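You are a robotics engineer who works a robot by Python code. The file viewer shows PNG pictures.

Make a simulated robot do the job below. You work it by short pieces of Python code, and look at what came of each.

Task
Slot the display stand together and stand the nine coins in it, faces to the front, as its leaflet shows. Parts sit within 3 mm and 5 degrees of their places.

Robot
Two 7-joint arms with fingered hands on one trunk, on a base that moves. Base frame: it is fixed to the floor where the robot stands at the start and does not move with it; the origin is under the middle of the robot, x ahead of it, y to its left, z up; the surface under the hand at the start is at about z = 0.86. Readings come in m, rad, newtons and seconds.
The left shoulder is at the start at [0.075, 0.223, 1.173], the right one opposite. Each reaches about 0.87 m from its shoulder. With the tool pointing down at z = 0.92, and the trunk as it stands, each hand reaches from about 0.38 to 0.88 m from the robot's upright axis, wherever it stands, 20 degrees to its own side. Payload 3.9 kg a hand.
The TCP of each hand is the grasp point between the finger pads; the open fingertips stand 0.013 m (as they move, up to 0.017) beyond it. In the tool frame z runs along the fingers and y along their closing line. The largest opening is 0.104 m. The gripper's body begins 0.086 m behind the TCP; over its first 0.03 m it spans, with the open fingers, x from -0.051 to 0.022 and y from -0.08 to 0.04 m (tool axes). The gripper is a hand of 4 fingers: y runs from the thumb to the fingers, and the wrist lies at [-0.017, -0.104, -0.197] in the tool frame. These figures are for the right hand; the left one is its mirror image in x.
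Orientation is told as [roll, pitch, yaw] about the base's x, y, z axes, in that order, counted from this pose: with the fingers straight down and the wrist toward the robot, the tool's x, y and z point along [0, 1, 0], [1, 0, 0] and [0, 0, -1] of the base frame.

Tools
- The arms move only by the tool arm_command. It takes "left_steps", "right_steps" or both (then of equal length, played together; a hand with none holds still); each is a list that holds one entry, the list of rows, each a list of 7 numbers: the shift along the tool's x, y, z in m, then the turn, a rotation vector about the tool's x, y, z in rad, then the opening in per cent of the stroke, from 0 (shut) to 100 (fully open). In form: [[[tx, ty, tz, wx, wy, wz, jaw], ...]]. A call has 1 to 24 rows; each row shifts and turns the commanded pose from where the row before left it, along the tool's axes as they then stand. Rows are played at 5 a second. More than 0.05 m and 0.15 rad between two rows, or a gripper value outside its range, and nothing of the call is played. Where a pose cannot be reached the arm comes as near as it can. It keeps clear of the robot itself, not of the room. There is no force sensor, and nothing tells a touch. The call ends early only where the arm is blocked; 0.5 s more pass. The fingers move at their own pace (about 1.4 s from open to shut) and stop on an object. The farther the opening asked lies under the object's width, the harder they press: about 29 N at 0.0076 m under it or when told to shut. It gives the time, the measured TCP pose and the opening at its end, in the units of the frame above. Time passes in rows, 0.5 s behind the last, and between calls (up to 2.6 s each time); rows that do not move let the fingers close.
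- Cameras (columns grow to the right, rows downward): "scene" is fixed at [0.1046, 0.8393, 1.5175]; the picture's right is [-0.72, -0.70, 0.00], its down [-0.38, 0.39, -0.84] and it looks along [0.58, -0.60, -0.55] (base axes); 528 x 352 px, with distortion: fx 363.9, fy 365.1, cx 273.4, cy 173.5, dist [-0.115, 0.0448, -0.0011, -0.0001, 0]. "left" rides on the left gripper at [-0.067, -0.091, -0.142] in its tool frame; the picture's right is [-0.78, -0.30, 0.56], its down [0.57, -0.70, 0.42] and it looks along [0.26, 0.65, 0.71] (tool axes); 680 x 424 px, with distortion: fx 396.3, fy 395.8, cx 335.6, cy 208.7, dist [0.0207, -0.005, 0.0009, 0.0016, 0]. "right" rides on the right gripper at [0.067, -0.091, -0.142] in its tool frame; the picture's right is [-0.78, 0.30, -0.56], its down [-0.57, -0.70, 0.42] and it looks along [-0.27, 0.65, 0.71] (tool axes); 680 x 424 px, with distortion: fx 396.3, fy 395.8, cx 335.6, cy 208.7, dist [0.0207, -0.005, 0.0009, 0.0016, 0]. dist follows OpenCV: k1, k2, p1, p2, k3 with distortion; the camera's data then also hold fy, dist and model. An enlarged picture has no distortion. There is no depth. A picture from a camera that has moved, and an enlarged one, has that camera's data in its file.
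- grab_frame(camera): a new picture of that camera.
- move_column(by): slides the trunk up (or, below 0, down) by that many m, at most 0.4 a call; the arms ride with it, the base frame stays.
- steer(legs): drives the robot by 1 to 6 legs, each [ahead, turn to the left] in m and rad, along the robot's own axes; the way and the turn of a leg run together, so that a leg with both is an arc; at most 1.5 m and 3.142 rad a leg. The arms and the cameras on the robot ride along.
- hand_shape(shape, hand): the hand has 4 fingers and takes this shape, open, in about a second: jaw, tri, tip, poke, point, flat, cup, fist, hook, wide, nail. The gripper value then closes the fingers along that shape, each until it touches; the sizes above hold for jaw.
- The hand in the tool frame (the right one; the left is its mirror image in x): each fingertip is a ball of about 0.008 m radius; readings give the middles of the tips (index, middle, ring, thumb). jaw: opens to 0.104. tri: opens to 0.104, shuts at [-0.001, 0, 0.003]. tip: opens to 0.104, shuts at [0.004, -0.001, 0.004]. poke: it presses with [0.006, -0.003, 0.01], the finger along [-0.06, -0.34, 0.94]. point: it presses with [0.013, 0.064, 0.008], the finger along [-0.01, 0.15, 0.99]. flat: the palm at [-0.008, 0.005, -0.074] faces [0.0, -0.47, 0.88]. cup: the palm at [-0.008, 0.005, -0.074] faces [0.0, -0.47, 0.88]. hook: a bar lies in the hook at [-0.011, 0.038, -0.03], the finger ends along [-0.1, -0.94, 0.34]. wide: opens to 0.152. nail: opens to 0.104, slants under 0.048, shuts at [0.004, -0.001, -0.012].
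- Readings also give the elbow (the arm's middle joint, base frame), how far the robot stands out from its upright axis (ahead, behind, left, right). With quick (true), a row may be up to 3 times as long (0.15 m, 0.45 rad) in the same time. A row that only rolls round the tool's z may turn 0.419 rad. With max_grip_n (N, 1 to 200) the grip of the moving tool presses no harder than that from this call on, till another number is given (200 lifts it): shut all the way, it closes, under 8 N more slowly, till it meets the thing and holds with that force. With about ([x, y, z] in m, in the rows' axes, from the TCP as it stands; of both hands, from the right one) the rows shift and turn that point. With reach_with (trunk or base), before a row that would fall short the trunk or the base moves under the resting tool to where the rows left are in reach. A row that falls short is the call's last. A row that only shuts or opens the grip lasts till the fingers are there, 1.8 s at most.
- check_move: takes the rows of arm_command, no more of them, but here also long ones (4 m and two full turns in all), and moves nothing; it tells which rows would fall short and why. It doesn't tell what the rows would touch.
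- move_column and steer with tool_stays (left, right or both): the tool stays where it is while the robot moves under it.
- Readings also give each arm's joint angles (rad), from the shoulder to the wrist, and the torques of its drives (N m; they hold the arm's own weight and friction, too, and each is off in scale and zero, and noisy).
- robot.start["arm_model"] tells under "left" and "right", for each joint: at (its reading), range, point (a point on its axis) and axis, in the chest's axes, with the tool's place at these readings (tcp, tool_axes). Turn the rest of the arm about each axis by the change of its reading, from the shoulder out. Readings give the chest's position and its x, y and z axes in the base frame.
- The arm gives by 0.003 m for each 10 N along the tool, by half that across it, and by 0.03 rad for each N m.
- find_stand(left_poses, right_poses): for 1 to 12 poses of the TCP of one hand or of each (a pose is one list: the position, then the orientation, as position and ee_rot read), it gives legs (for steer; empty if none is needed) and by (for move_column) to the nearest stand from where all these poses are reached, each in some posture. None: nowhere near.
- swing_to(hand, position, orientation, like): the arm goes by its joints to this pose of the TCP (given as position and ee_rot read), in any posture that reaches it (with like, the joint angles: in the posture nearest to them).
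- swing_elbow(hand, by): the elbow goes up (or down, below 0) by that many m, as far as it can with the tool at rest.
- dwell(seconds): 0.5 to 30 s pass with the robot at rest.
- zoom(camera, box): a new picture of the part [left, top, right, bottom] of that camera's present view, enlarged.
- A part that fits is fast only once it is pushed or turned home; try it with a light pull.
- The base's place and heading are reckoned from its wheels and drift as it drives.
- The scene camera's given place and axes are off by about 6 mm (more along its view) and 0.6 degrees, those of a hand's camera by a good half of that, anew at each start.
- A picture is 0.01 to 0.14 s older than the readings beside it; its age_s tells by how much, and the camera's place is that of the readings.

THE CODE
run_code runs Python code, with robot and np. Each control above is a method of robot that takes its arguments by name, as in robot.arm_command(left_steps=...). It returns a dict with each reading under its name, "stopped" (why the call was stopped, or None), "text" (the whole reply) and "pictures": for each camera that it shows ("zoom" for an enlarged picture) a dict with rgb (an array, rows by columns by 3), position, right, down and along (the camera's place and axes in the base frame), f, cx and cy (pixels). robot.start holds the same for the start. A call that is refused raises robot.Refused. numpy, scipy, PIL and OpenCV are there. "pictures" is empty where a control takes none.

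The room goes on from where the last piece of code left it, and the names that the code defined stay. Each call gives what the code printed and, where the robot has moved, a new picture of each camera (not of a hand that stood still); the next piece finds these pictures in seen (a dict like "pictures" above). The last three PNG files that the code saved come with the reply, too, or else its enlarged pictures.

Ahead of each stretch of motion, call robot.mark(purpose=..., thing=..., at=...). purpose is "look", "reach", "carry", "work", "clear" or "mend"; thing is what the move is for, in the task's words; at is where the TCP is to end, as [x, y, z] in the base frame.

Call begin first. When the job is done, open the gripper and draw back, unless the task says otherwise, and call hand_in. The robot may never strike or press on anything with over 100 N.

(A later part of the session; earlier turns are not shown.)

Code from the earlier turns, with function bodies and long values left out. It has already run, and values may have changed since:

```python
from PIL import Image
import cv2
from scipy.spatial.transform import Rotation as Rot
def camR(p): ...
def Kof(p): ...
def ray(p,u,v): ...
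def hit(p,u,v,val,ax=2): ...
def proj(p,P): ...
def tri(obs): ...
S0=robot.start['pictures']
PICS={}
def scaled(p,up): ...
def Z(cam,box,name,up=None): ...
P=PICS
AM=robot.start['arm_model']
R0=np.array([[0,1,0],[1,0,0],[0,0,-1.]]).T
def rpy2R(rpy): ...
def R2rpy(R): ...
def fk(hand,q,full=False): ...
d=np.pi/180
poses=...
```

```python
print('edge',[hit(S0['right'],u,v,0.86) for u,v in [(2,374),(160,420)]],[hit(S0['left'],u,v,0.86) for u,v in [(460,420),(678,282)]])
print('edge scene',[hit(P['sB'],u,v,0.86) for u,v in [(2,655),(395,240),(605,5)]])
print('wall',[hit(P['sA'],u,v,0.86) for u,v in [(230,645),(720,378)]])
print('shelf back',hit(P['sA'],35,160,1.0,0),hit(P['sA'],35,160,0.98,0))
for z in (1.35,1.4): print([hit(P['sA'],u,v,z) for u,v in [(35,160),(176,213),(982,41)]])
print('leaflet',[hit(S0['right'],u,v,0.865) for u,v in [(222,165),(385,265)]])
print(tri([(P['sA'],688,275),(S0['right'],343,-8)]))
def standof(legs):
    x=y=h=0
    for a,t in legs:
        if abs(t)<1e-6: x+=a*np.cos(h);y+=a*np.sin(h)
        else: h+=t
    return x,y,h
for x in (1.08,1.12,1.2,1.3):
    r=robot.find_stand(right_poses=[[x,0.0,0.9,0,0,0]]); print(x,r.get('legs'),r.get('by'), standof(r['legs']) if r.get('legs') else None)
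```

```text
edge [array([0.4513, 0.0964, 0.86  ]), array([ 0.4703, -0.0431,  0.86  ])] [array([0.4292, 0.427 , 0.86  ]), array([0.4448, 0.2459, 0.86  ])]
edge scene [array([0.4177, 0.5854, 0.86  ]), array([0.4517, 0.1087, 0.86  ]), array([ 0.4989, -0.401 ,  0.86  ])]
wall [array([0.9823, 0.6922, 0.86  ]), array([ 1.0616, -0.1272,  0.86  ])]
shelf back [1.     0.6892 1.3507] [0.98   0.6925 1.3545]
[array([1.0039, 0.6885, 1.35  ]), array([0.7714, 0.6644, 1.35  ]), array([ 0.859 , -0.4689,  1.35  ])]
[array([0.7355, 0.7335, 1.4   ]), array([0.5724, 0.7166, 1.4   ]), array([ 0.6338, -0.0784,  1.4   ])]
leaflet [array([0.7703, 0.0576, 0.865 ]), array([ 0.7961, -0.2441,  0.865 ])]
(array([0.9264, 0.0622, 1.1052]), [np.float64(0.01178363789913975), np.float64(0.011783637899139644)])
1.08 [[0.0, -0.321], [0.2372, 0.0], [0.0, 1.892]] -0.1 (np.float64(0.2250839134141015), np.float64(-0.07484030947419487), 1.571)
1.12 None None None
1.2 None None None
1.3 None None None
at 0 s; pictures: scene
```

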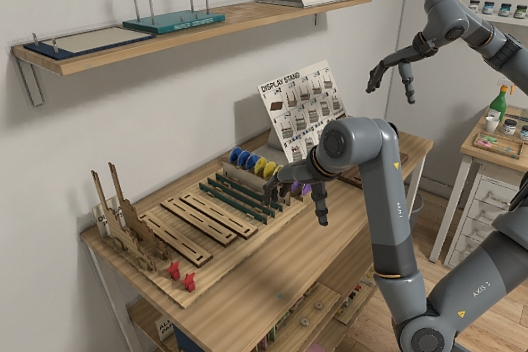

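```python
def edge_dist(x,y):
    n=np.array([np.cos(4.7*d),np.sin(4.7*d)]); return (np.array([0.4517,0.1087])-[x,y])@n
rng=np.random.default_rng(0)
res=[]
import time
t0=time.time()
tests=[]
for y1 in (0.3,0.45,0.6):
  for x1 in (0.8,0.88,0.95):
    tests.append(('r',[[x1,y1,0.92,0,0,95*d],[0.6,-0.25,0.92,0,0,93*d]]))
for x1 in (0.85,0.9,0.95,1.0):
    tests.append(('b',[[x1,-0.1,0.92,0,0,0]],[[x1-0.05,0.3,0.92,0,0,0]]))
    tests.append(('b',[[x1,0.1,0.92,0,0,0]],[[x1-0.25,0.5,0.92,0,0,0]]))
for t in tests:
    r=robot.find_stand(right_poses=t[1]) if t[0]=='r' else robot.find_stand(right_poses=t[1],left_poses=t[2])
    if r.get('legs') is not None:
        x,y,h=standof(r['legs']); print(t[1][0][:2],round(x,3),round(y,3),round(h/d),r['by'],'edge',round(edge_dist(x,y),3))
    else: print(t[1][0][:2],None)
print(time.time()-t0)
```

```text
[0.8, 0.3] 0.15 0.225 15 -0.1 edge 0.291
[0.88, 0.3] 0.225 -0.075 90 0.0 edge 0.241
[0.95, 0.3] 0.225 -0.075 90 0.0 edge 0.241
[0.8, 0.45] 0.225 -0.075 90 0.0 edge 0.241
[0.88, 0.45] 0.225 -0.075 90 0.0 edge 0.241
[0.95, 0.45] None
[0.8, 0.6] 0.15 0.075 90 -0.1 edge 0.303
[0.88, 0.6] None
[0.95, 0.6] None
[0.85, -0.1] 0.15 0.075 0 0.0 edge 0.303
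[0.85, 0.1] 0.15 0.075 15 0.0 edge 0.303
[0.9, -0.1] 0.15 0.075 0 -0.1 edge 0.303
[0.9, 0.1] 0.15 0.225 15 0.0 edge 0.291
[0.95, -0.1] 0.15 0.075 0 -0.1 edge 0.303
[0.95, 0.1] 0.15 0.225 15 0.0 edge 0.291
[1.0, -0.1] None
[1.0, 0.1] 0.15 0.225 15 0.0 edge 0.291
4.766892910003662
at 0 s; pictures: scene
```

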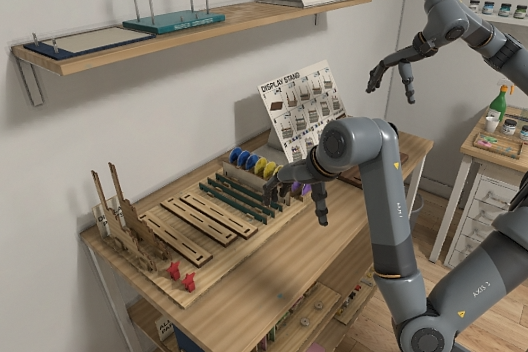

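```python
Z('scene',[112,222,182,282],'s1a',2.4)
Z('scene',[95,185,165,245],'s1b',2.4)
Z('scene',[80,155,140,205],'s1c',2.4)
```

```text
at 0 s; pictures: s1a.png, s1b.png, s1c.png
```

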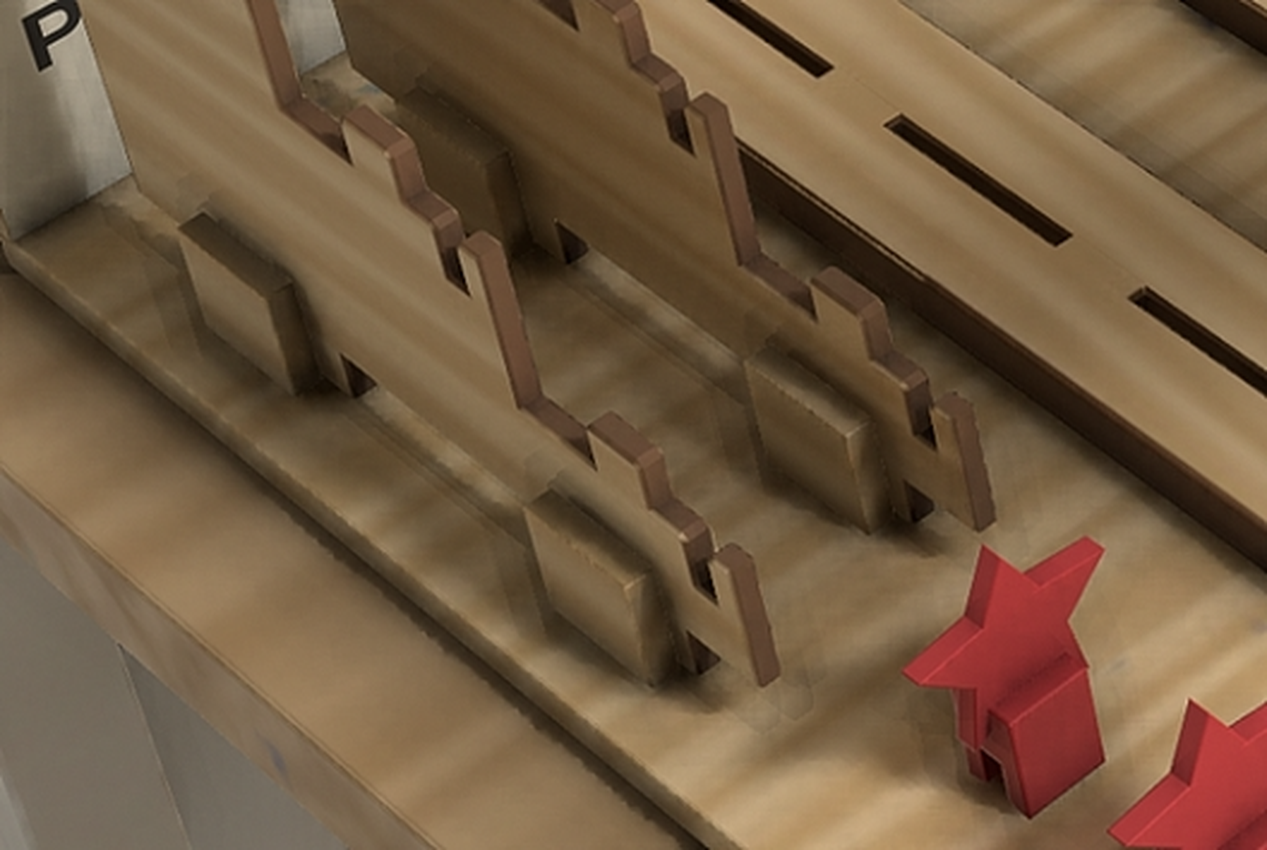

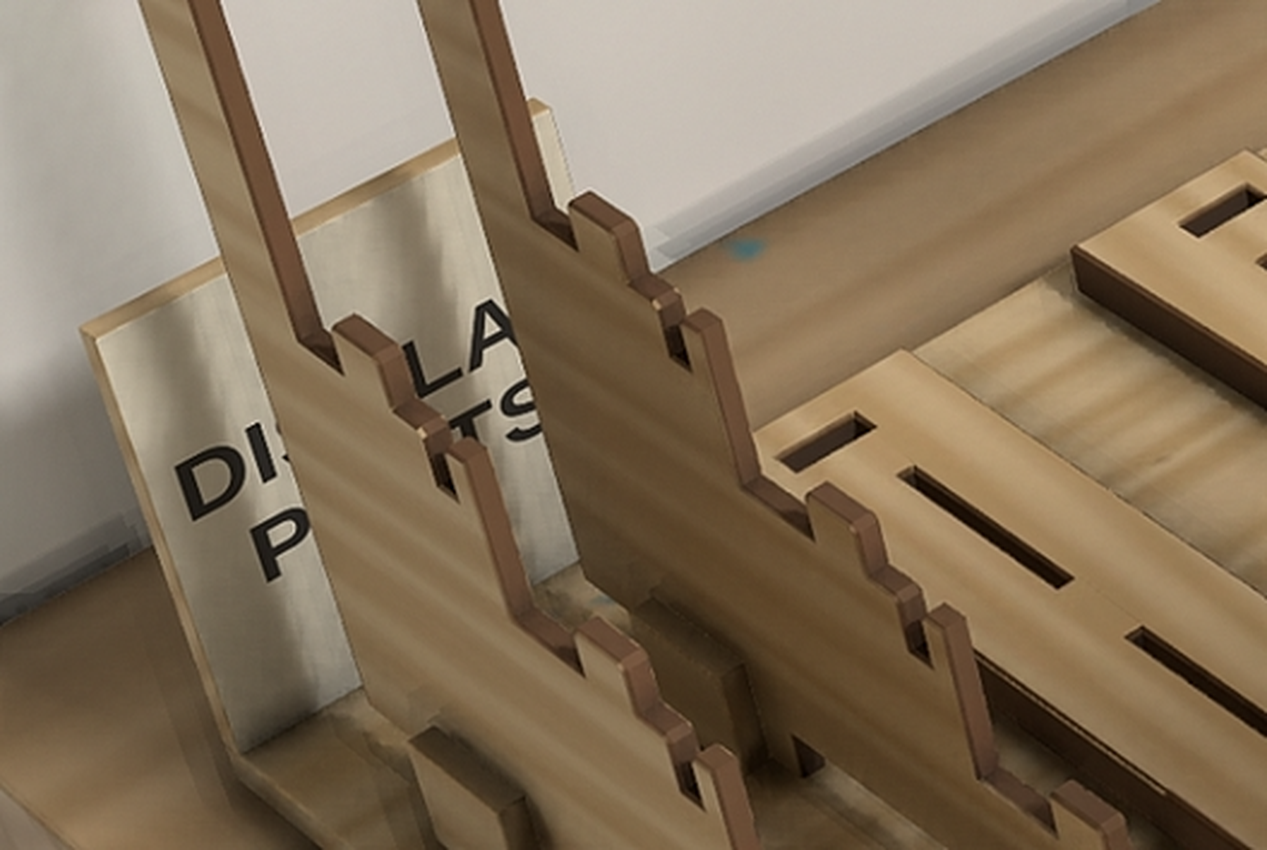

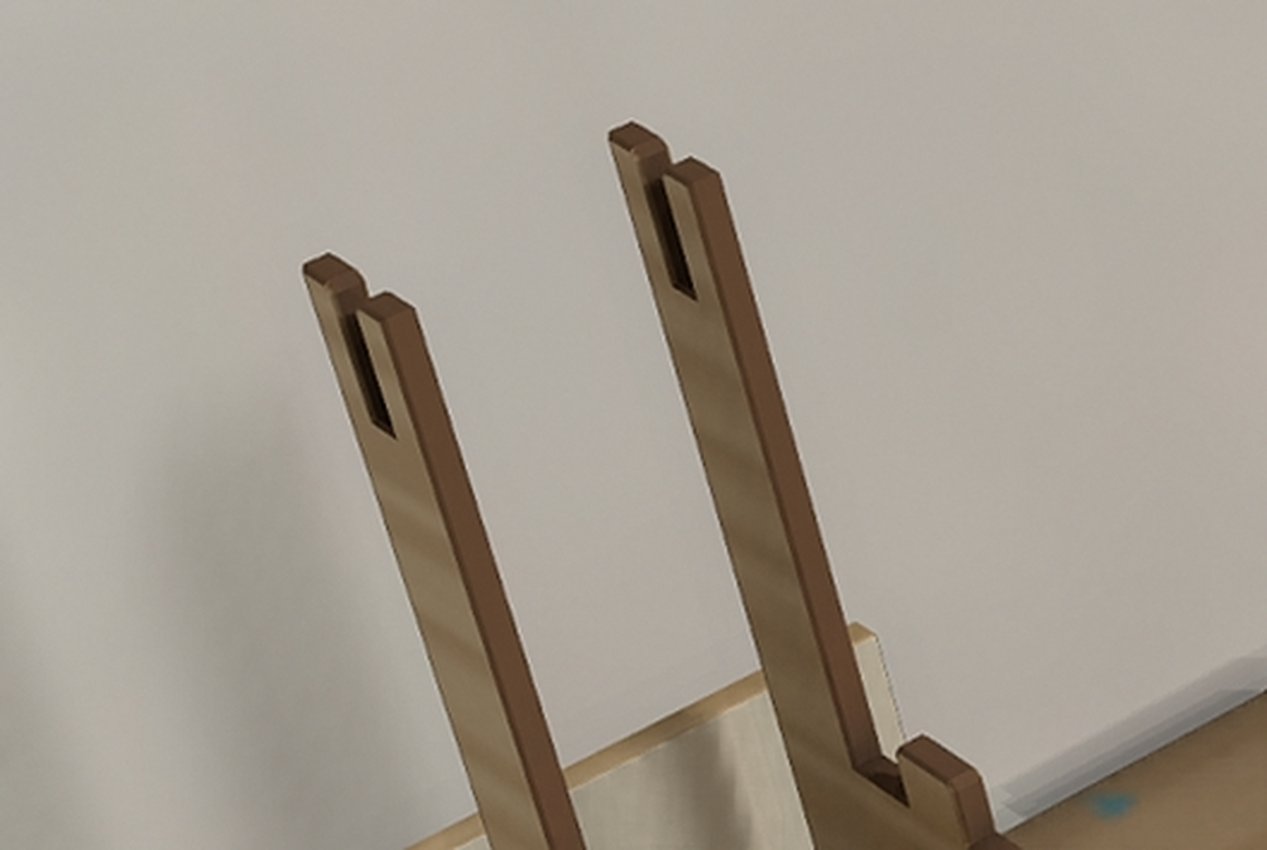

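```python
ZT=0.874
a=hit(P['s1a'],356,398,ZT); b=hit(P['s1a'],697,676,ZT); print(a,b,np.degrees(np.arctan2(*(a-b)[[1,0]])))
a2=hit(P['s1a'],565,264,ZT); b2=hit(P['s1a'],913,523,ZT); print(a2,b2,np.degrees(np.arctan2(*(a2-b2)[[1,0]])))
from PIL import ImageDraw
def rectify(pics,O,ex,ey,xr,yr,ppm,name=None,grid=0.01):
    xs=np.arange(xr[0],xr[1],1/ppm); ys=np.arange(yr[1],yr[0],-1/ppm)
    X,Y=np.meshgrid(xs,ys); Pw=np.array(O)+X[...,None]*np.array(ex)+Y[...,None]*np.array(ey)
    out=np.zeros(X.shape+(3,),np.uint8)
    if isinstance(pics,dict): pics=[pics]
    for p in pics:
        uv=proj(p,Pw.reshape(-1,3)).reshape(X.shape+(2,)).astype(np.float32)
        im=cv2.remap(p['rgb'],uv[...,0],uv[...,1],cv2.INTER_CUBIC)
        m=(uv[...,0]>1)&(uv[...,1]>1)&(uv[...,0]<p['rgb'].shape[1]-2)&(uv[...,1]<p['rgb'].shape[0]-2)
        out[m]=im[m]
    if name:
        I=Image.fromarray(out); D=ImageDraw.Draw(I,'RGBA')
        if grid:
            for g in np.arange(np.ceil(xr[0]/grid),np.floor(xr[1]/grid)+1)*grid:
                u=(g-xr[0])*ppm; D.line([(u,0),(u,I.height)],fill=(0,255,255,60)); D.text((u+2,2),str(int(round(g*1000))),fill=(255,255,0,255))
            for g in np.arange(np.ceil(yr[0]/grid),np.floor(yr[1]/grid)+1)*grid:
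                v=(yr[1]-g)*ppm; D.line([(0,v),(I.width,v)],fill=(0,255,255,60)); D.text((2,v+1),str(int(round(g*1000))),fill=(255,255,0,255))
        I.save(name+'.png')
    return out
ex=(a-b)/np.linalg.norm(a-b)
_=rectify([P['s0a'],P['s1c'],P['s1b'],P['s1a']],b,ex,[0,0,1],(-0.03,0.2),(-0.01,0.27),4000,'rect')
```

```text
[0.8122 0.6342 0.874 ] [0.7094 0.6251 0.874 ] 5.086564253687514
[0.8167 0.5907 0.874 ] [0.7135 0.5807 0.874 ] 5.502505832102008
at 0 s; pictures: rect.png
```

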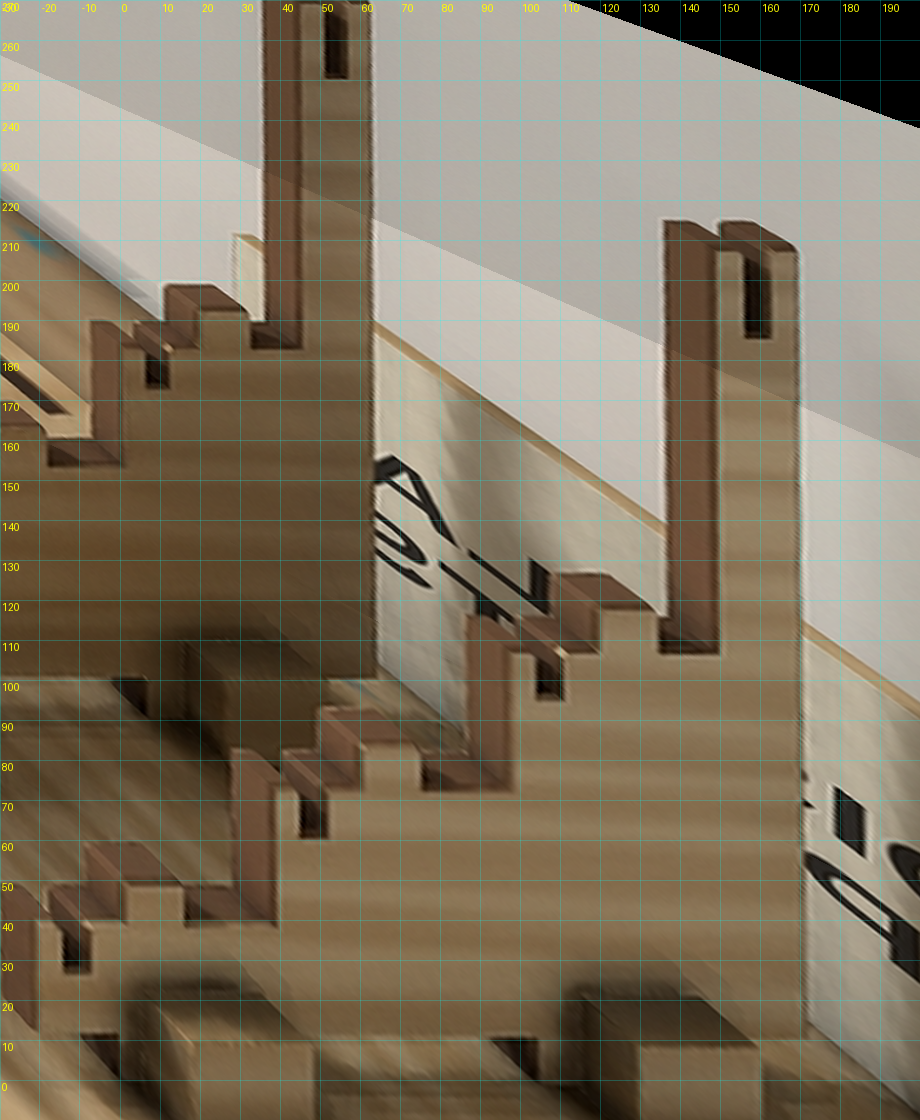

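```python
def Rz(a): return Rot.from_euler('z',a).as_matrix()
def Rx(a): return Rot.from_euler('x',a).as_matrix()
def Ry(a): return Rot.from_euler('y',a).as_matrix()
def toolR(yaw,tilt=0,pitch=0):
    # yaw about z; tilt about the closing line (tool y); pitch about tool x (degrees)
    return Rz(yaw*d)@R0@Ry(tilt*d)@Rx(pitch*d)
RNG=np.array(AM['right']['range'])
_ax={h:np.array([np.array(a)/np.linalg.norm(a) for a in AM[h]['axis']]) for h in AM}
_pt={h:np.array(AM[h]['point']) for h in AM}
def rod(a,t):
    K=np.array([[0,-a[2],a[1]],[a[2],0,-a[0]],[-a[1],a[0],0]]); return np.eye(3)+np.sin(t)*K+(1-np.cos(t))*K@K
def fk(hand,q,full=False):
    m=AM[hand]; R=np.eye(3); t=np.zeros(3); pts=[];axs=[]
    for i in range(7):
        a=_ax[hand][i]; p=_pt[hand][i]
        pts.append(R@p+t); axs.append(R@a)
        Ri=rod(a,q[i]-m['at'][i]); t=t+R@(p-Ri@p); R=R@Ri
    T=R@np.array(m['tcp'])+t; Rt=R@np.array(m['tool_axes']).T
    return (T,Rt,np.array(pts),np.array(axs)) if full else (T,Rt)
def ik(hand,T,R,q0,it=60):
    q=np.array(q0,float); mid=RNG.mean(1); half=(RNG[:,1]-RNG[:,0])/2
    for k in range(it):
        t,r,pts,axs=fk(hand,q,True)
        e=np.r_[T-t,0.3*cv2.Rodrigues(R@r.T)[0][:,0]]
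        J=np.vstack([np.cross(axs,t-pts).T,0.3*axs.T])
        Ji=J.T@np.linalg.inv(J@J.T+1e-4*np.eye(6))
        g=-((q-mid)/half)**5*0.3*(k<it-10)
        dq=Ji@e+(np.eye(7)-Ji@J)@g
        n=np.abs(dq).max(); 
        if n>0.3: dq*=0.3/n
        q=np.clip(q+dq,RNG[:,0],RNG[:,1])
    t,r,pts,axs=fk(hand,q,True)
    return q,np.linalg.norm(np.r_[T-t,0.3*cv2.Rodrigues(R@r.T)[0][:,0]]),pts
print(toolR(95,-30)[:,2],toolR(95,30)[:,2])
tasks={'sideA':([0.80,0.63,0.935],toolR(95,-30)),'sideR':([0.62,-0.272,0.925],toolR(93,-30)),'sideL':([0.62,-0.035,0.925],toolR(93,-30)),
'shelfA':([0.76,0.54,0.885],toolR(95)),'riser':([0.77,0.33,0.89],toolR(95)),'header':([0.775,0.23,0.915],toolR(95)),
'star':([0.65,0.595,0.91],toolR(5)),'coinB':([0.84,0.18,0.93],toolR(5)),'coinP':([0.63,0.15,0.93],toolR(5)),
'ris1':([0.535,-0.155,0.90],toolR(3)),'hdr':([0.70,-0.15,1.08],toolR(3)),'coinR':([0.555,-0.23,0.96],toolR(3)),'starR':([0.70,-0.21,1.12],toolR(3))}
def evalstand(x,y,h,dz,verbose=False):
    out={}
    for n,(T,R) in tasks.items():
        Rb=Rz(h*d); Tl=Rb.T@(np.array(T)-[x,y,1.172+dz]); Rl=Rb.T@R
        w=Tl+Rl@[-0.017,-0.104,-0.197]
        q,e,pts=ik('right',Tl,Rl,robot.start['right_joint angles'],40)
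        mg=np.minimum(q-RNG[:,0],RNG[:,1]-q)
        out[n]=(round(np.linalg.norm(w-[0.075,-0.223,0]),3),round(e,4),round(mg.min(),2),int(mg.argmin()))
        if verbose: print(n,out[n],np.round(q,2),'elbow',np.round(Rb@pts[3]+[x,y,1.172+dz],2))
    return out
for st in [(0.13,0.27,45,0),(0.125,0.33,30,0),(0.13,0.27,60,0)]:
    print(st,edge_dist(*st[:2])); evalstand(*st,verbose=True)
```

```text
[ 0.4981  0.0436 -0.866 ] [-0.4981 -0.0436 -0.866 ]
(0.13, 0.27, 45, 0) 0.30740156589733675
sideA (np.float64(0.526), np.float64(0.2006), np.float64(0.0), 6) [ 1.38  1.08 -1.5   1.24 -1.58  0.54 -3.  ] elbow [0.64 0.2  1.2 ]
sideR (np.float64(0.585), np.float64(0.6722), np.float64(0.0), 1) [ 1.06  2.57 -2.09  2.41 -1.43  0.99 -3.  ] elbow [ 0.39 -0.08  1.32]
sideL (np.float64(0.375), np.float64(0.5312), np.float64(0.0), 1) [ 1.2   2.57 -2.07  2.51 -1.42  0.83 -3.  ] elbow [ 0.39 -0.09  1.3 ]
shelfA (np.float64(0.53), np.float64(0.3002), np.float64(0.0), 6) [ 0.75  0.96 -0.6   1.12 -1.52  1.1  -3.  ] elbow [0.62 0.16 1.07]
riser (np.float64(0.467), np.float64(0.3815), np.float64(0.0), 6) [ 0.13  1.24 -0.11  1.36 -1.32  1.2  -3.  ] elbow [0.57 0.01 1.08]
header (np.float64(0.466), np.float64(0.5665), np.float64(0.0), 6) [ 1.05  1.84 -1.72  1.37 -0.32  0.96 -3.  ] elbow [ 0.57 -0.    1.24]
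star (np.float64(0.458), np.float64(0.0), np.float64(0.66), 5) [ 1.65  0.91 -1.71  1.61 -2.    1.34 -1.3 ] elbow [0.62 0.27 1.25]
coinB (np.float64(0.4), np.float64(0.0), np.float64(0.41), 1) [ 0.65  2.15 -1.17  1.81 -1.68  0.56 -2.23] elbow [ 0.51 -0.03  1.31]
coinP (np.float64(0.197), np.float64(0.0473), np.float64(0.0), 1) [ 0.77  2.57 -1.41  2.51 -2.1   0.47 -1.74] elbow [ 0.41 -0.04  1.36]
ris1 (np.float64(0.363), np.float64(0.4776), np.float64(0.0), 1) [ 0.6   2.57 -2.29  2.44 -1.14  0.63 -3.  ] elbow [ 0.4  -0.04  1.37]
hdr (np.float64(0.437), np.float64(0.4045), np.float64(0.0), 1) [ 1.65  2.57 -1.7   2.27 -1.44  1.26 -3.  ] elbow [ 0.4  -0.1   1.25]
coinR (np.float64(0.433), np.float64(0.5654), np.float64(0.0), 1) [ 0.78  2.57 -2.19  2.51 -1.25  0.9  -3.  ] elbow [ 0.39 -0.06  1.35]
starR (np.float64(0.495), np.float64(0.3647), np.float64(0.0), 1) [ 2.1   2.57 -1.48  1.99 -1.63  1.58 -3.  ] elbow [ 0.42 -0.1   1.2 ]
(0.125, 0.33, 30, 0) 0.3074684423136245
sideA (np.float64(0.55), np.float64(0.2706), np.float64(0.0), 6) [ 1.34  0.79 -1.32  1.08 -1.57  0.63 -3.  ] elbow [0.6  0.21 1.17]
sideR (np.float64(0.608), np.float64(0.7216), np.float64(0.0), 1) [ 2.3   2.57 -2.21  1.32 -1.18  1.24 -3.  ] elbow [ 0.34 -0.1   1.16]
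sideL (np.float64(0.404), np.float64(0.5321), np.float64(0.0), 1) [ 2.01  2.57 -2.25  2.05 -1.36  0.99 -3.  ] elbow [ 0.31 -0.1   1.19]
shelfA (np.float64(0.559), np.float64(0.3456), np.float64(0.0), 6) [ 0.97  0.7  -0.74  0.91 -1.51  1.15 -3.  ] elbow [0.58 0.19 1.08]
riser (np.float64(0.505), np.float64(0.4096), np.float64(0.0), 6) [ 0.54  1.01 -0.32  1.16 -1.48  1.36 -3.  ] elbow [0.54 0.05 1.06]
header (np.float64(0.505), np.float64(0.458), np.float64(0.0), 6) [ 0.43  1.14 -0.2   1.1  -1.37  1.47 -3.  ] elbow [0.52 0.01 1.08]
star (np.float64(0.47), np.float64(0.0), np.float64(0.74), 5) [ 1.72  0.7  -1.72  1.56 -1.98  1.27 -1.37] elbow [0.59 0.26 1.26]
coinB (np.float64(0.439), np.float64(0.0), np.float64(0.59), 6) [ 0.8   1.82 -1.07  1.66 -1.76  0.73 -2.41] elbow [ 0.48 -0.04  1.24]
coinP (np.float64(0.236), np.float64(0.0), np.float64(0.08), 3) [ 0.75  2.46 -1.23  2.44 -1.99  0.5  -1.95] elbow [ 0.34 -0.05  1.36]
ris1 (np.float64(0.383), np.float64(0.2522), np.float64(0.0), 1) [ 1.38  2.57 -2.27  2.07 -1.28  0.57 -3.  ] elbow [ 0.28 -0.09  1.27]
hdr (np.float64(0.468), np.float64(0.1383), np.float64(0.0), 1) [ 1.97  2.57 -1.82  1.5  -1.44  1.21 -3.  ] elbow [ 0.31 -0.1   1.2 ]
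coinR (np.float64(0.453), np.float64(0.2774), np.float64(0.0), 1) [ 1.54  2.57 -2.1   1.85 -1.24  0.82 -3.  ] elbow [ 0.28 -0.1   1.25]
starR (np.float64(0.523), np.float64(0.2127), np.float64(0.0), 1) [ 2.09  2.57 -1.74  1.16 -1.47  1.37 -3.  ] elbow [ 0.32 -0.1   1.19]
(0.13, 0.27, 60, 0) 0.30740156589733675
sideA (np.float64(0.473), np.float64(0.168), np.float64(0.0), 6) [ 1.25  1.54 -1.5   1.5  -1.62  0.48 -3.  ] elbow [0.65 0.21 1.23]
sideR (np.float64(0.634), np.float64(0.6476), np.float64(0.0), 0) [ 2.97  2.57 -0.72  1.75 -0.26  2.01 -3.  ] elbow [0.56 0.05 1.12]
sideL (np.float64(0.415), np.float64(0.5713), np.float64(0.0), 1) [ 0.8   2.57 -2.19  2.51 -1.48  0.63 -3.  ] elbow [0.47 0.02 1.35]
shelfA (np.float64(0.485), np.float64(0.2914), np.float64(0.0), 6) [ 0.23  1.19 -0.14  1.33 -1.49  1.1  -3.  ] elbow [0.62 0.15 1.07]
riser (np.float64(0.444), np.float64(0.4184), np.float64(0.0), 1) [ 2.77  2.57 -2.57  1.32 -1.37  1.39 -3.  ] elbow [0.57 0.06 1.12]
header (np.float64(0.455), np.float64(0.4195), np.float64(0.0), 1) [ 2.45  2.57 -2.35  1.45 -1.37  1.35 -3.  ] elbow [0.54 0.02 1.14]
star (np.float64(0.398), np.float64(0.0), np.float64(0.57), 5) [ 1.45  1.35 -1.57  1.87 -2.09  1.43 -1.25] elbow [0.65 0.27 1.24]
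coinB (np.float64(0.386), np.float64(0.0), np.float64(0.1), 1) [ 0.75  2.47 -1.65  1.85 -1.41  0.3  -2.46] elbow [0.5  0.04 1.35]
coinP (np.float64(0.2), np.float64(0.2024), np.float64(0.0), 1) [ 0.24  2.57 -1.74  2.51 -1.51 -0.22 -2.37] elbow [0.5  0.09 1.39]
ris1 (np.float64(0.414), np.float64(0.8249), np.float64(0.0), 1) [ 2.56  2.57  0.23  1.33 -0.61  2.01 -3.  ] elbow [ 0.51 -0.    1.14]
hdr (np.float64(0.473), np.float64(0.4056), np.float64(0.0), 1) [ 2.49  2.57 -0.87  1.6  -1.92  2.01 -3.  ] elbow [0.52 0.   1.16]
coinR (np.float64(0.485), np.float64(0.503), np.float64(0.0), 1) [ 2.07  2.57 -0.98  0.53 -1.73  2.01 -3.  ] elbow [ 0.5  -0.02  1.21]
starR (np.float64(0.534), np.float64(0.3845), np.float64(0.0), 1) [ 2.31  2.57 -1.03  1.62 -1.95  1.98 -3.  ] elbow [ 0.51 -0.01  1.18]
at 0 s; pictures: none, as the robot has not moved
```

```python
def ik_all(hand,T,R,n=30,seed=0):
    rg=np.random.default_rng(seed); sols=[]
    for k in range(n):
        q0=rg.uniform(RNG[:,0]*0.8,RNG[:,1]*0.8)
        q,e,pts=ik(hand,T,R,q0,35)
        if e<0.002: sols.append((np.minimum(q-RNG[:,0],RNG[:,1]-q).min(),q,pts))
    sols.sort(key=lambda s:-s[0]); return sols
def evalstand(x,y,h,dz,hand='right',tk=None):
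    for n,(T,R) in (tk or tasks).items():
        Rb=Rz(h*d); Tl=Rb.T@(np.array(T)-[x,y,1.172+dz]); Rl=Rb.T@R
        s=ik_all(hand,Tl,Rl,16)
        for sg in (1,-1):
            ss=[a for a in s if a[1][5]*sg>0]
            if ss: print(f'{n:8s}',sg,round(ss[0][0],2),np.round(ss[0][1],2),'elb',np.round(Rb@ss[0][2][3]+[x,y,1.172+dz],2))
            else: print(f'{n:8s}',sg,None)
t0=time.time()
for st in [(0.13,0.27,45,0),(0.125,0.33,30,0)]:
    print(st); evalstand(*st)
print(time.time()-t0)
```

```text
(0.13, 0.27, 45, 0)
sideA    1 0.57 [ 0.74  0.69 -0.31  1.29 -2.29  1.05  2.36] elb [0.6  0.21 1.04]
sideA    -1 0.91 [ 0.93  0.98 -0.96  1.61  0.87 -0.84 -0.13] elb [0.63 0.18 1.11]
sideR    1 0.18 [-0.95  0.75  1.32  0.84 -1.3   1.82  0.52] elb [ 0.32 -0.12  1.08]
sideR    -1 0.13 [-0.89  0.7   1.5   1.26  1.79 -1.87 -2.21] elb [ 0.31 -0.12  1.06]
sideL    1 0.34 [-0.81  0.26  1.29  1.9  -1.47  1.65  1.12] elb [ 0.24 -0.05  0.99]
sideL    -1 0.24 [-0.81  0.22  1.34  2.28  1.71 -1.66 -1.68] elb [ 0.23 -0.04  0.98]
shelfA   1 0.7 [ 0.85  1.13 -0.93  1.23 -1.26  0.92  2.3 ] elb [0.63 0.14 1.12]
shelfA   -1 0.89 [ 1.22  1.28 -1.41  1.62  1.89 -0.67 -0.45] elb [0.64 0.14 1.19]
riser    1 0.99 [ 0.06  1.54 -0.36  1.52 -0.96  0.93  1.94] elb [ 0.57 -0.02  1.15]
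riser    -1 0.63 [ 0.47  1.78 -0.76  1.86  2.24 -0.74 -0.91] elb [ 0.57 -0.    1.23]
header   1 0.71 [-0.44  1.44  0.24  1.49 -1.02  1.15  1.83] elb [ 0.52 -0.06  1.14]
header   -1 0.36 [-0.13  0.88  0.54  1.87  1.48 -1.65 -0.85] elb [ 0.5  -0.01  1.  ]
star     1 0.66 [ 1.65  0.91 -1.71  1.61 -2.    1.35 -1.3 ] elb [0.62 0.27 1.25]
star     -1 0.22 [ 0.48 -0.1  -0.29  1.65 -0.53 -1.78  0.95] elb [0.41 0.31 0.93]
coinB    1 0.5 [-0.65  1.4   0.61  1.76 -2.06  1.06 -2.43] elb [ 0.49 -0.08  1.15]
coinB    -1 0.46 [-0.17  0.74  0.45  2.05  0.47 -1.53  0.59] elb [0.47 0.   0.97]
coinP    1 None
coinP    -1 None
ris1     1 0.37 [-0.64 -0.04  1.73  1.98 -1.97  1.59  2.35] elb [0.21 0.03 0.94]
ris1     -1 0.52 [ 1.73  1.46  1.98  1.88 -1.27 -1.48 -2.31] elb [0.6  0.06 1.28]
hdr      1 0.51 [2.27 1.05 1.58 2.01 1.63 1.29 1.13] elb [0.57 0.16 1.39]
hdr      -1 0.61 [ 2.11  1.08  1.59  1.62 -1.51 -1.4  -1.64] elb [0.59 0.16 1.36]
coinR    1 0.54 [2.36 1.53 1.47 1.97 1.7  1.36 0.68] elb [0.55 0.03 1.34]
coinR    -1 0.5 [ 1.89  1.56  1.73  1.59 -1.38 -1.51 -2.09] elb [0.58 0.03 1.3 ]
starR    1 0.61 [2.36 1.21 1.42 1.75 1.53 1.37 1.23] elb [0.56 0.11 1.39]
starR    -1 0.52 [ 2.16  1.26  1.46  1.35 -1.53 -1.49 -1.55] elb [0.58 0.11 1.35]
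(0.125, 0.33, 30, 0)
sideA    1 0.68 [ 0.93  0.55 -0.52  1.15 -2.18  0.98  2.26] elb [0.57 0.22 1.05]
sideA    -1 0.52 [ 0.76  0.12 -0.23  1.39  0.41 -1.25 -0.83] elb [0.49 0.29 0.98]
sideR    1 0.29 [-0.83  1.19  0.74  0.6  -0.89  1.72  0.4 ] elb [ 0.32 -0.12  1.13]
sideR    -1 0.18 [-0.68  1.06  1.19  1.02  1.83 -1.83 -2.28] elb [ 0.32 -0.11  1.09]
sideL    1 0.44 [-0.71  0.59  1.04  1.76 -1.42  1.57  1.11] elb [ 0.23 -0.06  1.  ]
sideL    -1 0.38 [-0.71  0.55  1.1   2.14  1.72 -1.59 -1.68] elb [ 0.22 -0.05  1.  ]
shelfA   1 0.82 [ 1.03  0.86 -1.02  1.07 -1.28  1.    2.18] elb [0.59 0.16 1.11]
shelfA   -1 1.04 [ 1.19  0.97 -1.24  1.47  1.81 -0.84 -0.55] elb [0.6  0.15 1.15]
riser    1 1.09 [ 0.92  1.46 -1.28  1.41 -0.77  0.91  1.78] elb [0.55 0.01 1.18]
riser    -1 0.79 [ 0.58  1.37 -0.63  1.72  1.9  -1.05 -0.84] elb [ 0.53 -0.    1.14]
header   1 0.89 [ 0.93  1.68 -1.4   1.44 -0.56  1.    1.54] elb [ 0.51 -0.02  1.22]
header   -1 0.8 [ 0.25  1.46 -0.24  1.69  2.   -1.21 -1.02] elb [ 0.49 -0.04  1.14]
star     1 0.71 [ 1.69  0.71 -1.68  1.56 -2.01  1.3  -1.38] elb [0.59 0.26 1.25]
star     -1 0.23 [ 0.53 -0.09 -0.52  1.63 -0.38 -1.77  0.98] elb [0.41 0.3  0.93]
coinB    1 0.55 [ 0.24  1.72 -0.41  1.63 -1.83  0.84 -2.45] elb [ 0.48 -0.05  1.21]
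coinB    -1 0.5 [ 0.92  1.86 -1.34  2.01  0.96 -0.72  1.26] elb [ 0.48 -0.05  1.25]
coinP    1 0.14 [-0.88  1.04  0.81  2.38 -2.16  1.19 -2.49] elb [ 0.28 -0.12  1.11]
coinP    -1 0.08 [ 2.11 -0.08  2.29  2.43 -0.94 -1.14 -1.68] elb [0.46 0.42 1.29]
ris1     1 0.49 [-0.66  0.26  1.41  1.88 -1.96  1.49  2.43] elb [0.18 0.01 0.96]
ris1     -1 0.47 [ 1.65  1.12  2.1   1.82 -1.2  -1.49 -2.19] elb [0.58 0.09 1.26]
hdr      1 0.63 [2.29 0.91 1.83 1.88 1.58 1.19 1.21] elb [0.52 0.15 1.39]
hdr      -1 0.6 [ 2.    0.88  1.78  1.5  -1.45 -1.41 -1.55] elb [0.56 0.16 1.34]
coinR    1 0.6 [2.37 1.35 1.73 1.89 1.6  1.18 0.75] elb [0.49 0.03 1.36]
coinR    -1 0.57 [ 1.85  1.3   1.92  1.51 -1.4  -1.44 -2.  ] elb [0.54 0.05 1.3 ]
starR    1 0.65 [2.31 1.08 1.72 1.61 1.47 1.28 1.32] elb [0.51 0.1  1.39]
starR    -1 0.54 [ 2.03  1.08  1.71  1.21 -1.51 -1.46 -1.45] elb [0.55 0.11 1.34]
7.960559606552124
at 0 s; pictures: none, as the robot has not moved
```

```python
# analytic-ish scan: swivel parametrised through seeds in the natural branch
def ik_nat(T,R,q0=None):
    best=None
    for q0 in ([0.6,1.0,-0.6,1.6,1.3,-1.0,0.0],[-0.3,0.8,0.3,1.8,0.6,-1.0,0.8]):
        q,e,pts=ik('right',T,R,q0,30)
        mg=np.minimum(q-RNG[:,0],RNG[:,1]-q); mg[3]=min(RNG[3,1]-q[3],q[3]-0.4)
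        s=mg.min() if e<0.002 else -e*10
        if best is None or s>best[0]: best=(s,q,pts)
    return best
tasks['sideA']=([0.795,0.63,0.935],toolR(95,-35)); tasks['sideR']=([0.62,-0.272,0.925],toolR(93,-35)); tasks['sideL']=([0.62,-0.035,0.925],toolR(93,-35))
def scan(x,y,h,dz,verbose=False,tk=None):
    out=[]
    for n,(T,R) in (tk or tasks).items():
        Rb=Rz(h*d); o=np.array([x,y,1.172+dz]); s,q,pts=ik_nat(Rb.T@(np.array(T)-o),Rb.T@R)
        out.append(s)
        if verbose: print(f'{n:8s}',round(s,2),np.round(q,2),np.round(Rb@pts[3]+o,2))
    return np.array(out)
print(list(tasks))
t0=time.time()
for (x,y,h) in [(0.135,0.28,15),(0.13,0.35,15),(0.135,0.28,25),(0.135,0.22,25),(0.135,0.22,35),(0.10,0.28,30)]:
  for dz in (0,0.1,0.2,0.3):
    print((x,y,h,dz),np.round(scan(x,y,h,dz),2))
print(time.time()-t0)
```

```text
['sideA', 'sideR', 'sideL', 'shelfA', 'riser', 'header', 'star', 'coinB', 'coinP', 'ris1', 'hdr', 'coinR', 'starR']
(0.135, 0.28, 15, 0) [ 0.55  0.39  0.21  0.47  0.78  0.69  0.41  0.71 -0.19  0.09  0.51  0.31  0.54]
(0.135, 0.28, 15, 0.1) [ 0.32  0.5   0.34 -0.04  0.88  0.79  0.36  0.85  0.15  0.25  0.47  0.39  0.64]
(0.135, 0.28, 15, 0.2) [-0.24  0.5   0.63 -0.57  0.58  0.77  0.21  1.02  0.41  0.38  0.53  0.51  0.65]
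(0.135, 0.28, 15, 0.3) [-0.7  -0.13  0.98 -1.31 -0.31  0.05 -0.58  0.63  0.75  0.46  0.69  0.46  0.74]
(0.13, 0.35, 15, 0) [ 0.78  0.3   0.41  0.77  0.74  0.64  0.33  0.73 -0.13  0.3   0.61  0.55  0.56]
(0.13, 0.35, 15, 0.1) [0.69 0.37 0.53 0.53 0.84 0.73 0.48 0.87 0.15 0.44 0.68 0.59 0.71]
(0.13, 0.35, 15, 0.2) [ 0.36 -0.18  0.85 -0.18  0.65  0.73  0.43  1.03  0.4   0.44  0.73  0.56  0.78]
(0.13, 0.35, 15, 0.3) [-0.32 -0.66  0.91 -0.88 -0.19 -0.03  0.23  0.65  0.73  0.51  0.77  0.73  0.8 ]
(0.135, 0.28, 25, 0) [ 0.84  0.29  0.18  0.83  0.82  0.74  0.29  0.59 -0.7   0.09  0.46  0.33  0.4 ]
(0.135, 0.28, 25, 0.1) [0.69 0.41 0.31 0.61 0.93 0.85 0.45 0.73 0.07 0.25 0.43 0.41 0.55]
(0.135, 0.28, 25, 0.2) [ 0.29  0.44  0.55 -0.07  0.84  0.93  0.42  0.97  0.34  0.34  0.5   0.5   0.63]
(0.135, 0.28, 25, 0.3) [-0.36 -0.16  0.88 -0.87  0.23  0.54  0.    0.82  0.67  0.28  0.6   0.37  0.63]
(0.135, 0.22, 25, 0) [ 0.54  0.35  0.03  0.53  0.84  0.77  0.39  0.62 -0.46 -0.38  0.33  0.13  0.4 ]
(0.135, 0.22, 25, 0.1) [0.26 0.48 0.19 0.09 0.95 0.88 0.38 0.76 0.11 0.11 0.29 0.22 0.44]
(0.135, 0.22, 25, 0.2) [-0.23  0.59  0.25 -0.48  0.73  0.94  0.18  0.99  0.38  0.26  0.36  0.41  0.46]
(0.135, 0.22, 25, 0.3) [-0.73  0.37  0.75 -1.28 -0.1   0.49 -0.45  0.75  0.71  0.3   0.53  0.32  0.58]
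(0.135, 0.22, 35, 0) [ 0.85  0.27  0.02  0.86  0.77  0.7   0.27  0.51 -0.95 -0.26  0.31  0.17  0.31]
(0.135, 0.22, 35, 0.1) [0.66 0.4  0.17 0.65 0.91 0.81 0.44 0.65 0.03 0.12 0.27 0.26 0.43]
(0.135, 0.22, 35, 0.2) [ 0.23  0.5  -0.22 -0.04  0.94  1.02  0.45  0.89  0.3   0.22  0.34  0.41  0.46]
(0.135, 0.22, 35, 0.3) [-0.4   0.25  0.37 -0.8   0.46  0.72 -0.03  0.91  0.64  0.15  0.51  0.26  0.58]
(0.1, 0.28, 30, 0) [ 0.85  0.28  0.26  0.76  0.8   0.71  0.32  0.68 -0.34  0.17  0.45  0.41  0.4 ]
(0.1, 0.28, 30, 0.1) [0.67 0.4  0.4  0.52 0.9  0.82 0.48 0.81 0.12 0.32 0.54 0.49 0.55]
(0.1, 0.28, 30, 0.2) [ 0.26  0.36  0.56 -0.21  0.72  0.83  0.52  1.05  0.38  0.37  0.6   0.51  0.65]
(0.1, 0.28, 30, 0.3) [-0.38 -0.34  0.88 -0.9  -0.11  0.3   0.04  0.72  0.71  0.29  0.62  0.39  0.64]
11.862862586975098
at 0 s; pictures: none, as the robot has not moved
```

```python
for (x,y,h) in [(0.075,0.375,15),(0.075,0.6,0),(0.075,0.825,0),(0.075,1.05,0),(-0.2,0.825,0),(0.3,1.0,0),(-0.3,0.4,90)]:
    Rb=Rz(h*d); o=np.array([x,y,0])
    def W(p): return list(Rb@np.array(p)+o)
    # poses at full stretch ahead and to both sides pin the stand down
    rp=[W([0.8,-0.25,1.0])+[0,0,h*d],W([0.3,-0.85,1.0])+[0,0,(h-70)*d]]
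    lp=[W([0.8,0.25,1.0])+[0,0,h*d],W([0.3,0.85,1.0])+[0,0,(h+70)*d]]
    r=robot.find_stand(right_poses=rp,left_poses=lp)
    print((x,y,h),None if r.get('legs') is None else np.round(standof(r['legs']),3),r.get('by'))
scan(0.13,0.35,15,0.1,True);
```

```text
(0.075, 0.375, 15) [0.15  0.45  0.262] 0.0
(0.075, 0.6, 0) [0.15 0.6  0.  ] 0.0
(0.075, 0.825, 0) None None
(0.075, 1.05, 0) None None
(-0.2, 0.825, 0) None None
(0.3, 1.0, 0) None None
(-0.3, 0.4, 90) [-0.3    0.525  1.571] 0.0
sideA    0.69 [ 1.08  0.29 -1.2   1.13  0.77 -0.6  -0.38] [0.53 0.22 1.15]
sideR    0.37 [-0.19  1.13  0.61  0.83  1.85 -1.64 -2.51] [ 0.31 -0.11  1.16]
sideL    0.53 [-0.61  0.8   0.58  1.98  1.71 -1.2  -1.91] [ 0.18 -0.08  1.11]
shelfA   0.53 [ 1.03  0.3  -0.9   0.93  1.45 -1.04 -0.85] [0.53 0.21 1.15]
riser    0.84 [ 0.73  0.79 -0.71  1.36  1.57 -1.17 -1.  ] [0.5  0.05 1.14]
header   0.73 [ 0.63  0.96 -0.58  1.4   1.7  -1.27 -1.13] [ 0.48 -0.    1.15]
star     0.48 [ 0.83  0.14 -1.16  1.43  0.17 -1.53  1.49] [0.47 0.23 1.08]
coinB    0.87 [ 0.37  0.84 -0.43  1.65  0.51 -1.12  0.7 ] [ 0.43 -0.01  1.1 ]
coinP    0.15 [-0.38  0.84 -0.15  2.37  0.27 -1.21  0.78] [ 0.24 -0.07  1.08]
ris1     0.44 [-0.63  0.4   0.76  2.07  0.95 -1.18 -0.36] [ 0.13 -0.    1.06]
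hdr      0.68 [-0.46  1.15  0.69  1.84  1.23 -1.23  0.08] [ 0.26 -0.12  1.18]
coinR    0.59 [-0.56  0.63  0.92  1.87  1.13 -1.29 -0.41] [ 0.17 -0.06  1.08]
starR    0.71 [-0.42  1.24  0.78  1.62  1.35 -1.29 -0.09] [ 0.28 -0.13  1.21]
at 0 s; pictures: scene
```

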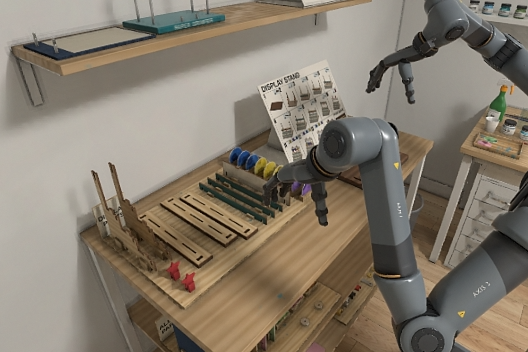

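```python
Tr=np.array([0.55,0.04,1.12]); Rr=toolR(80,-35)
s,q,pts=ik_nat(Tr-[0,0,1.272],Rr); print(s,q,pts[3]+[0,0,1.272],R2rpy(Rr))
q_ready=q
q0=np.array(robot.start['right_joint angles'])
for t in np.linspace(0,1,11):
    T,R,pts,_=fk('right',q0+(q-q0)*t,True); print(round(t,1),T+[0,0,1.272],pts[5]+[0,0,1.272],pts[3]+[0,0,1.272])
Z('right',[330,0,680,218],'r0c')
```

```text
0.35215951372284815 [ 0.9858  0.7532 -0.9486  2.1611  0.731  -1.1699 -0.0866] [ 0.3221 -0.3605  1.1829] [-0.6109  0.      1.3963]
0.0 [ 0.5046 -0.0223  1.2852] [ 0.3999 -0.039   1.4815] [ 0.3323 -0.3567  1.3728]
0.1 [0.4519 0.0607 1.275 ] [ 0.3932 -0.0382  1.4663] [ 0.3372 -0.357   1.3548]
0.2 [0.3944 0.1251 1.3032] [ 0.3897 -0.0395  1.4539] [ 0.341  -0.3575  1.3363]
0.3 [0.3585 0.1634 1.3616] [ 0.3901 -0.0421  1.4427] [ 0.3434 -0.3579  1.3175]
0.4 [0.3622 0.1756 1.4281] [ 0.3944 -0.0453  1.431 ] [ 0.3444 -0.3584  1.2983]
0.5 [0.4076 0.1672 1.4747] [ 0.4019 -0.0484  1.4172] [ 0.3442 -0.359   1.279 ]
0.6 [0.4795 0.1467 1.4787] [ 0.4114 -0.0507  1.4   ] [ 0.3425 -0.3594  1.2595]
0.7 [0.5517 0.1214 1.4309] [ 0.4212 -0.0519  1.3786] [ 0.3395 -0.3599  1.2401]
0.8 [0.5969 0.0956 1.3397] [ 0.4296 -0.0515  1.3528] [ 0.3351 -0.3602  1.2208]
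0.9 [0.5972 0.0693 1.227 ] [ 0.4345 -0.0494  1.3231] [ 0.3293 -0.3604  1.2017]
1.0 [0.55 0.04 1.12] [ 0.4344 -0.0457  1.2906] [ 0.3221 -0.3605  1.1829]
at 0 s; pictures: r0c.png
```

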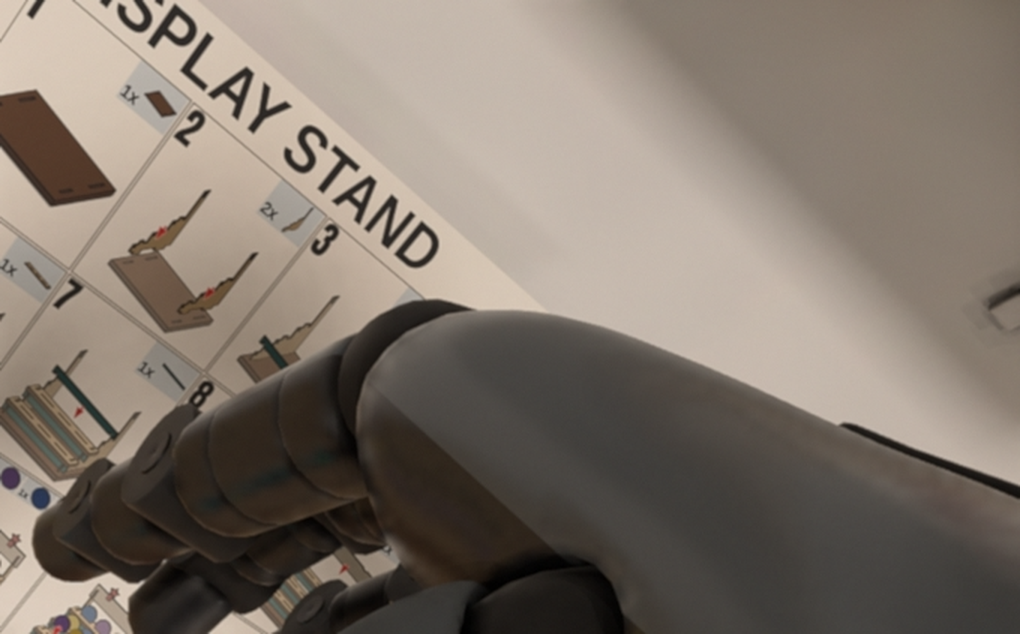

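```python
def show(r,hand='right'):
    print('t',r['time'],'stop',r['stopped'],'pos',np.array(r[hand+'_position']),'rpy',np.degrees(r[hand+'_ee_rot']).round(2),'w',r[hand+'_width'],'q',np.array(r[hand+'_joint angles']),'elb',np.array(r[hand+'_elbow']),'chest',r['chest position'],'base',r['robot x, y, heading'])
robot.mark(purpose='reach',thing='side panel of the display stand',at=[0.55,0.04,1.12])
r=robot.move_column(by=0.1); show(r)
r=robot.swing_to(hand='right',position=list(Tr),orientation=list(R2rpy(Rr)),like=list(q_ready)); show(r)
r=robot.hand_shape(shape='tri',hand='right'); show(r); print(r['text'])
```

```text
t 1.8 stop None pos [ 0.5053 -0.0218  1.2847] rpy [-0.06  0.    0.  ] w 0.1037 q [ 1.639  0.953 -0.892  1.782 -1.843  1.728 -2.028] elb [ 0.334  -0.3571  1.3701] chest [0.0006, -0.0003, 1.2722] base [-0.0024, -0.0001, -0.002]
t 6.0 stop None pos [0.5497 0.0395 1.119 ] rpy [-35.01   0.11  79.98] w 0.1036 q [ 0.984  0.752 -0.946  2.162  0.733 -1.171 -0.089] elb [ 0.3251 -0.3632  1.1818] chest [0.0002, -0.0003, 1.2722] base [-0.0024, -0.0001, -0.002]
t 6.9 stop None pos [0.5498 0.0398 1.1194] rpy [-35.01   0.11  79.98] w 0.1038 q [ 0.984  0.752 -0.946  2.162  0.733 -1.171 -0.091] elb [ 0.319  -0.3566  1.1809] chest [0.0003, -0.0003, 1.2722] base [-0.0024, -0.0001, -0.002]
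time: 6.9
left_position: [0.4618, 0.3926, 1.164]
left_ee_rot: [0.001, 0.001, 0.0]
left_width: 0.1035
left_shape: jaw
left_fingertips: [[-0.0114, 0.0595, 0.003], [0.0108, 0.0597, 0.0035], [0.0349, 0.0601, -0.0008], [-0.0009, -0.0604, 0.0012]]
left_joint angles: [0.237, 0.675, 0.429, 2.323, 0.808, -1.981, 0.253]
left_joint torques: [11.16, 11.64, 2.69, 5.17, -0.53, 0.95, 0.0]
left_elbow: [0.1626, 0.4097, 1.0682]
right_position: [0.5498, 0.0398, 1.1194]
right_ee_rot: [-0.611, 0.002, 1.396]
right_width: 0.1038
right_shape: tri
right_fingertips: [[0.0118, 0.0591, 0.0022], [-0.0115, 0.061, 0.0044], [-0.0306, -0.0073, -0.0486], [0.0002, -0.0598, 0.0012]]
right_joint angles: [0.984, 0.752, -0.946, 2.162, 0.733, -1.171, -0.091]
right_joint torques: [14.26, 2.48, 8.36, 1.55, -1.28, 0.69, 0.08]
right_elbow: [0.319, -0.3566, 1.1809]
trunk travel left (down, up): [-0.725, 0.215]
robot x, y, heading: [-0.0024, -0.0001, -0.002]
stands out: [0.584, 0.235, 0.483, 0.43]
chest position: [0.0003, -0.0003, 1.2722]
chest axes: [[1.0, 0.0, -0.0002], [0.0, 1.0, -0.0001], [0.0002, 0.0001, 1.0]]
at 7 s; pictures: scene, right, left
```

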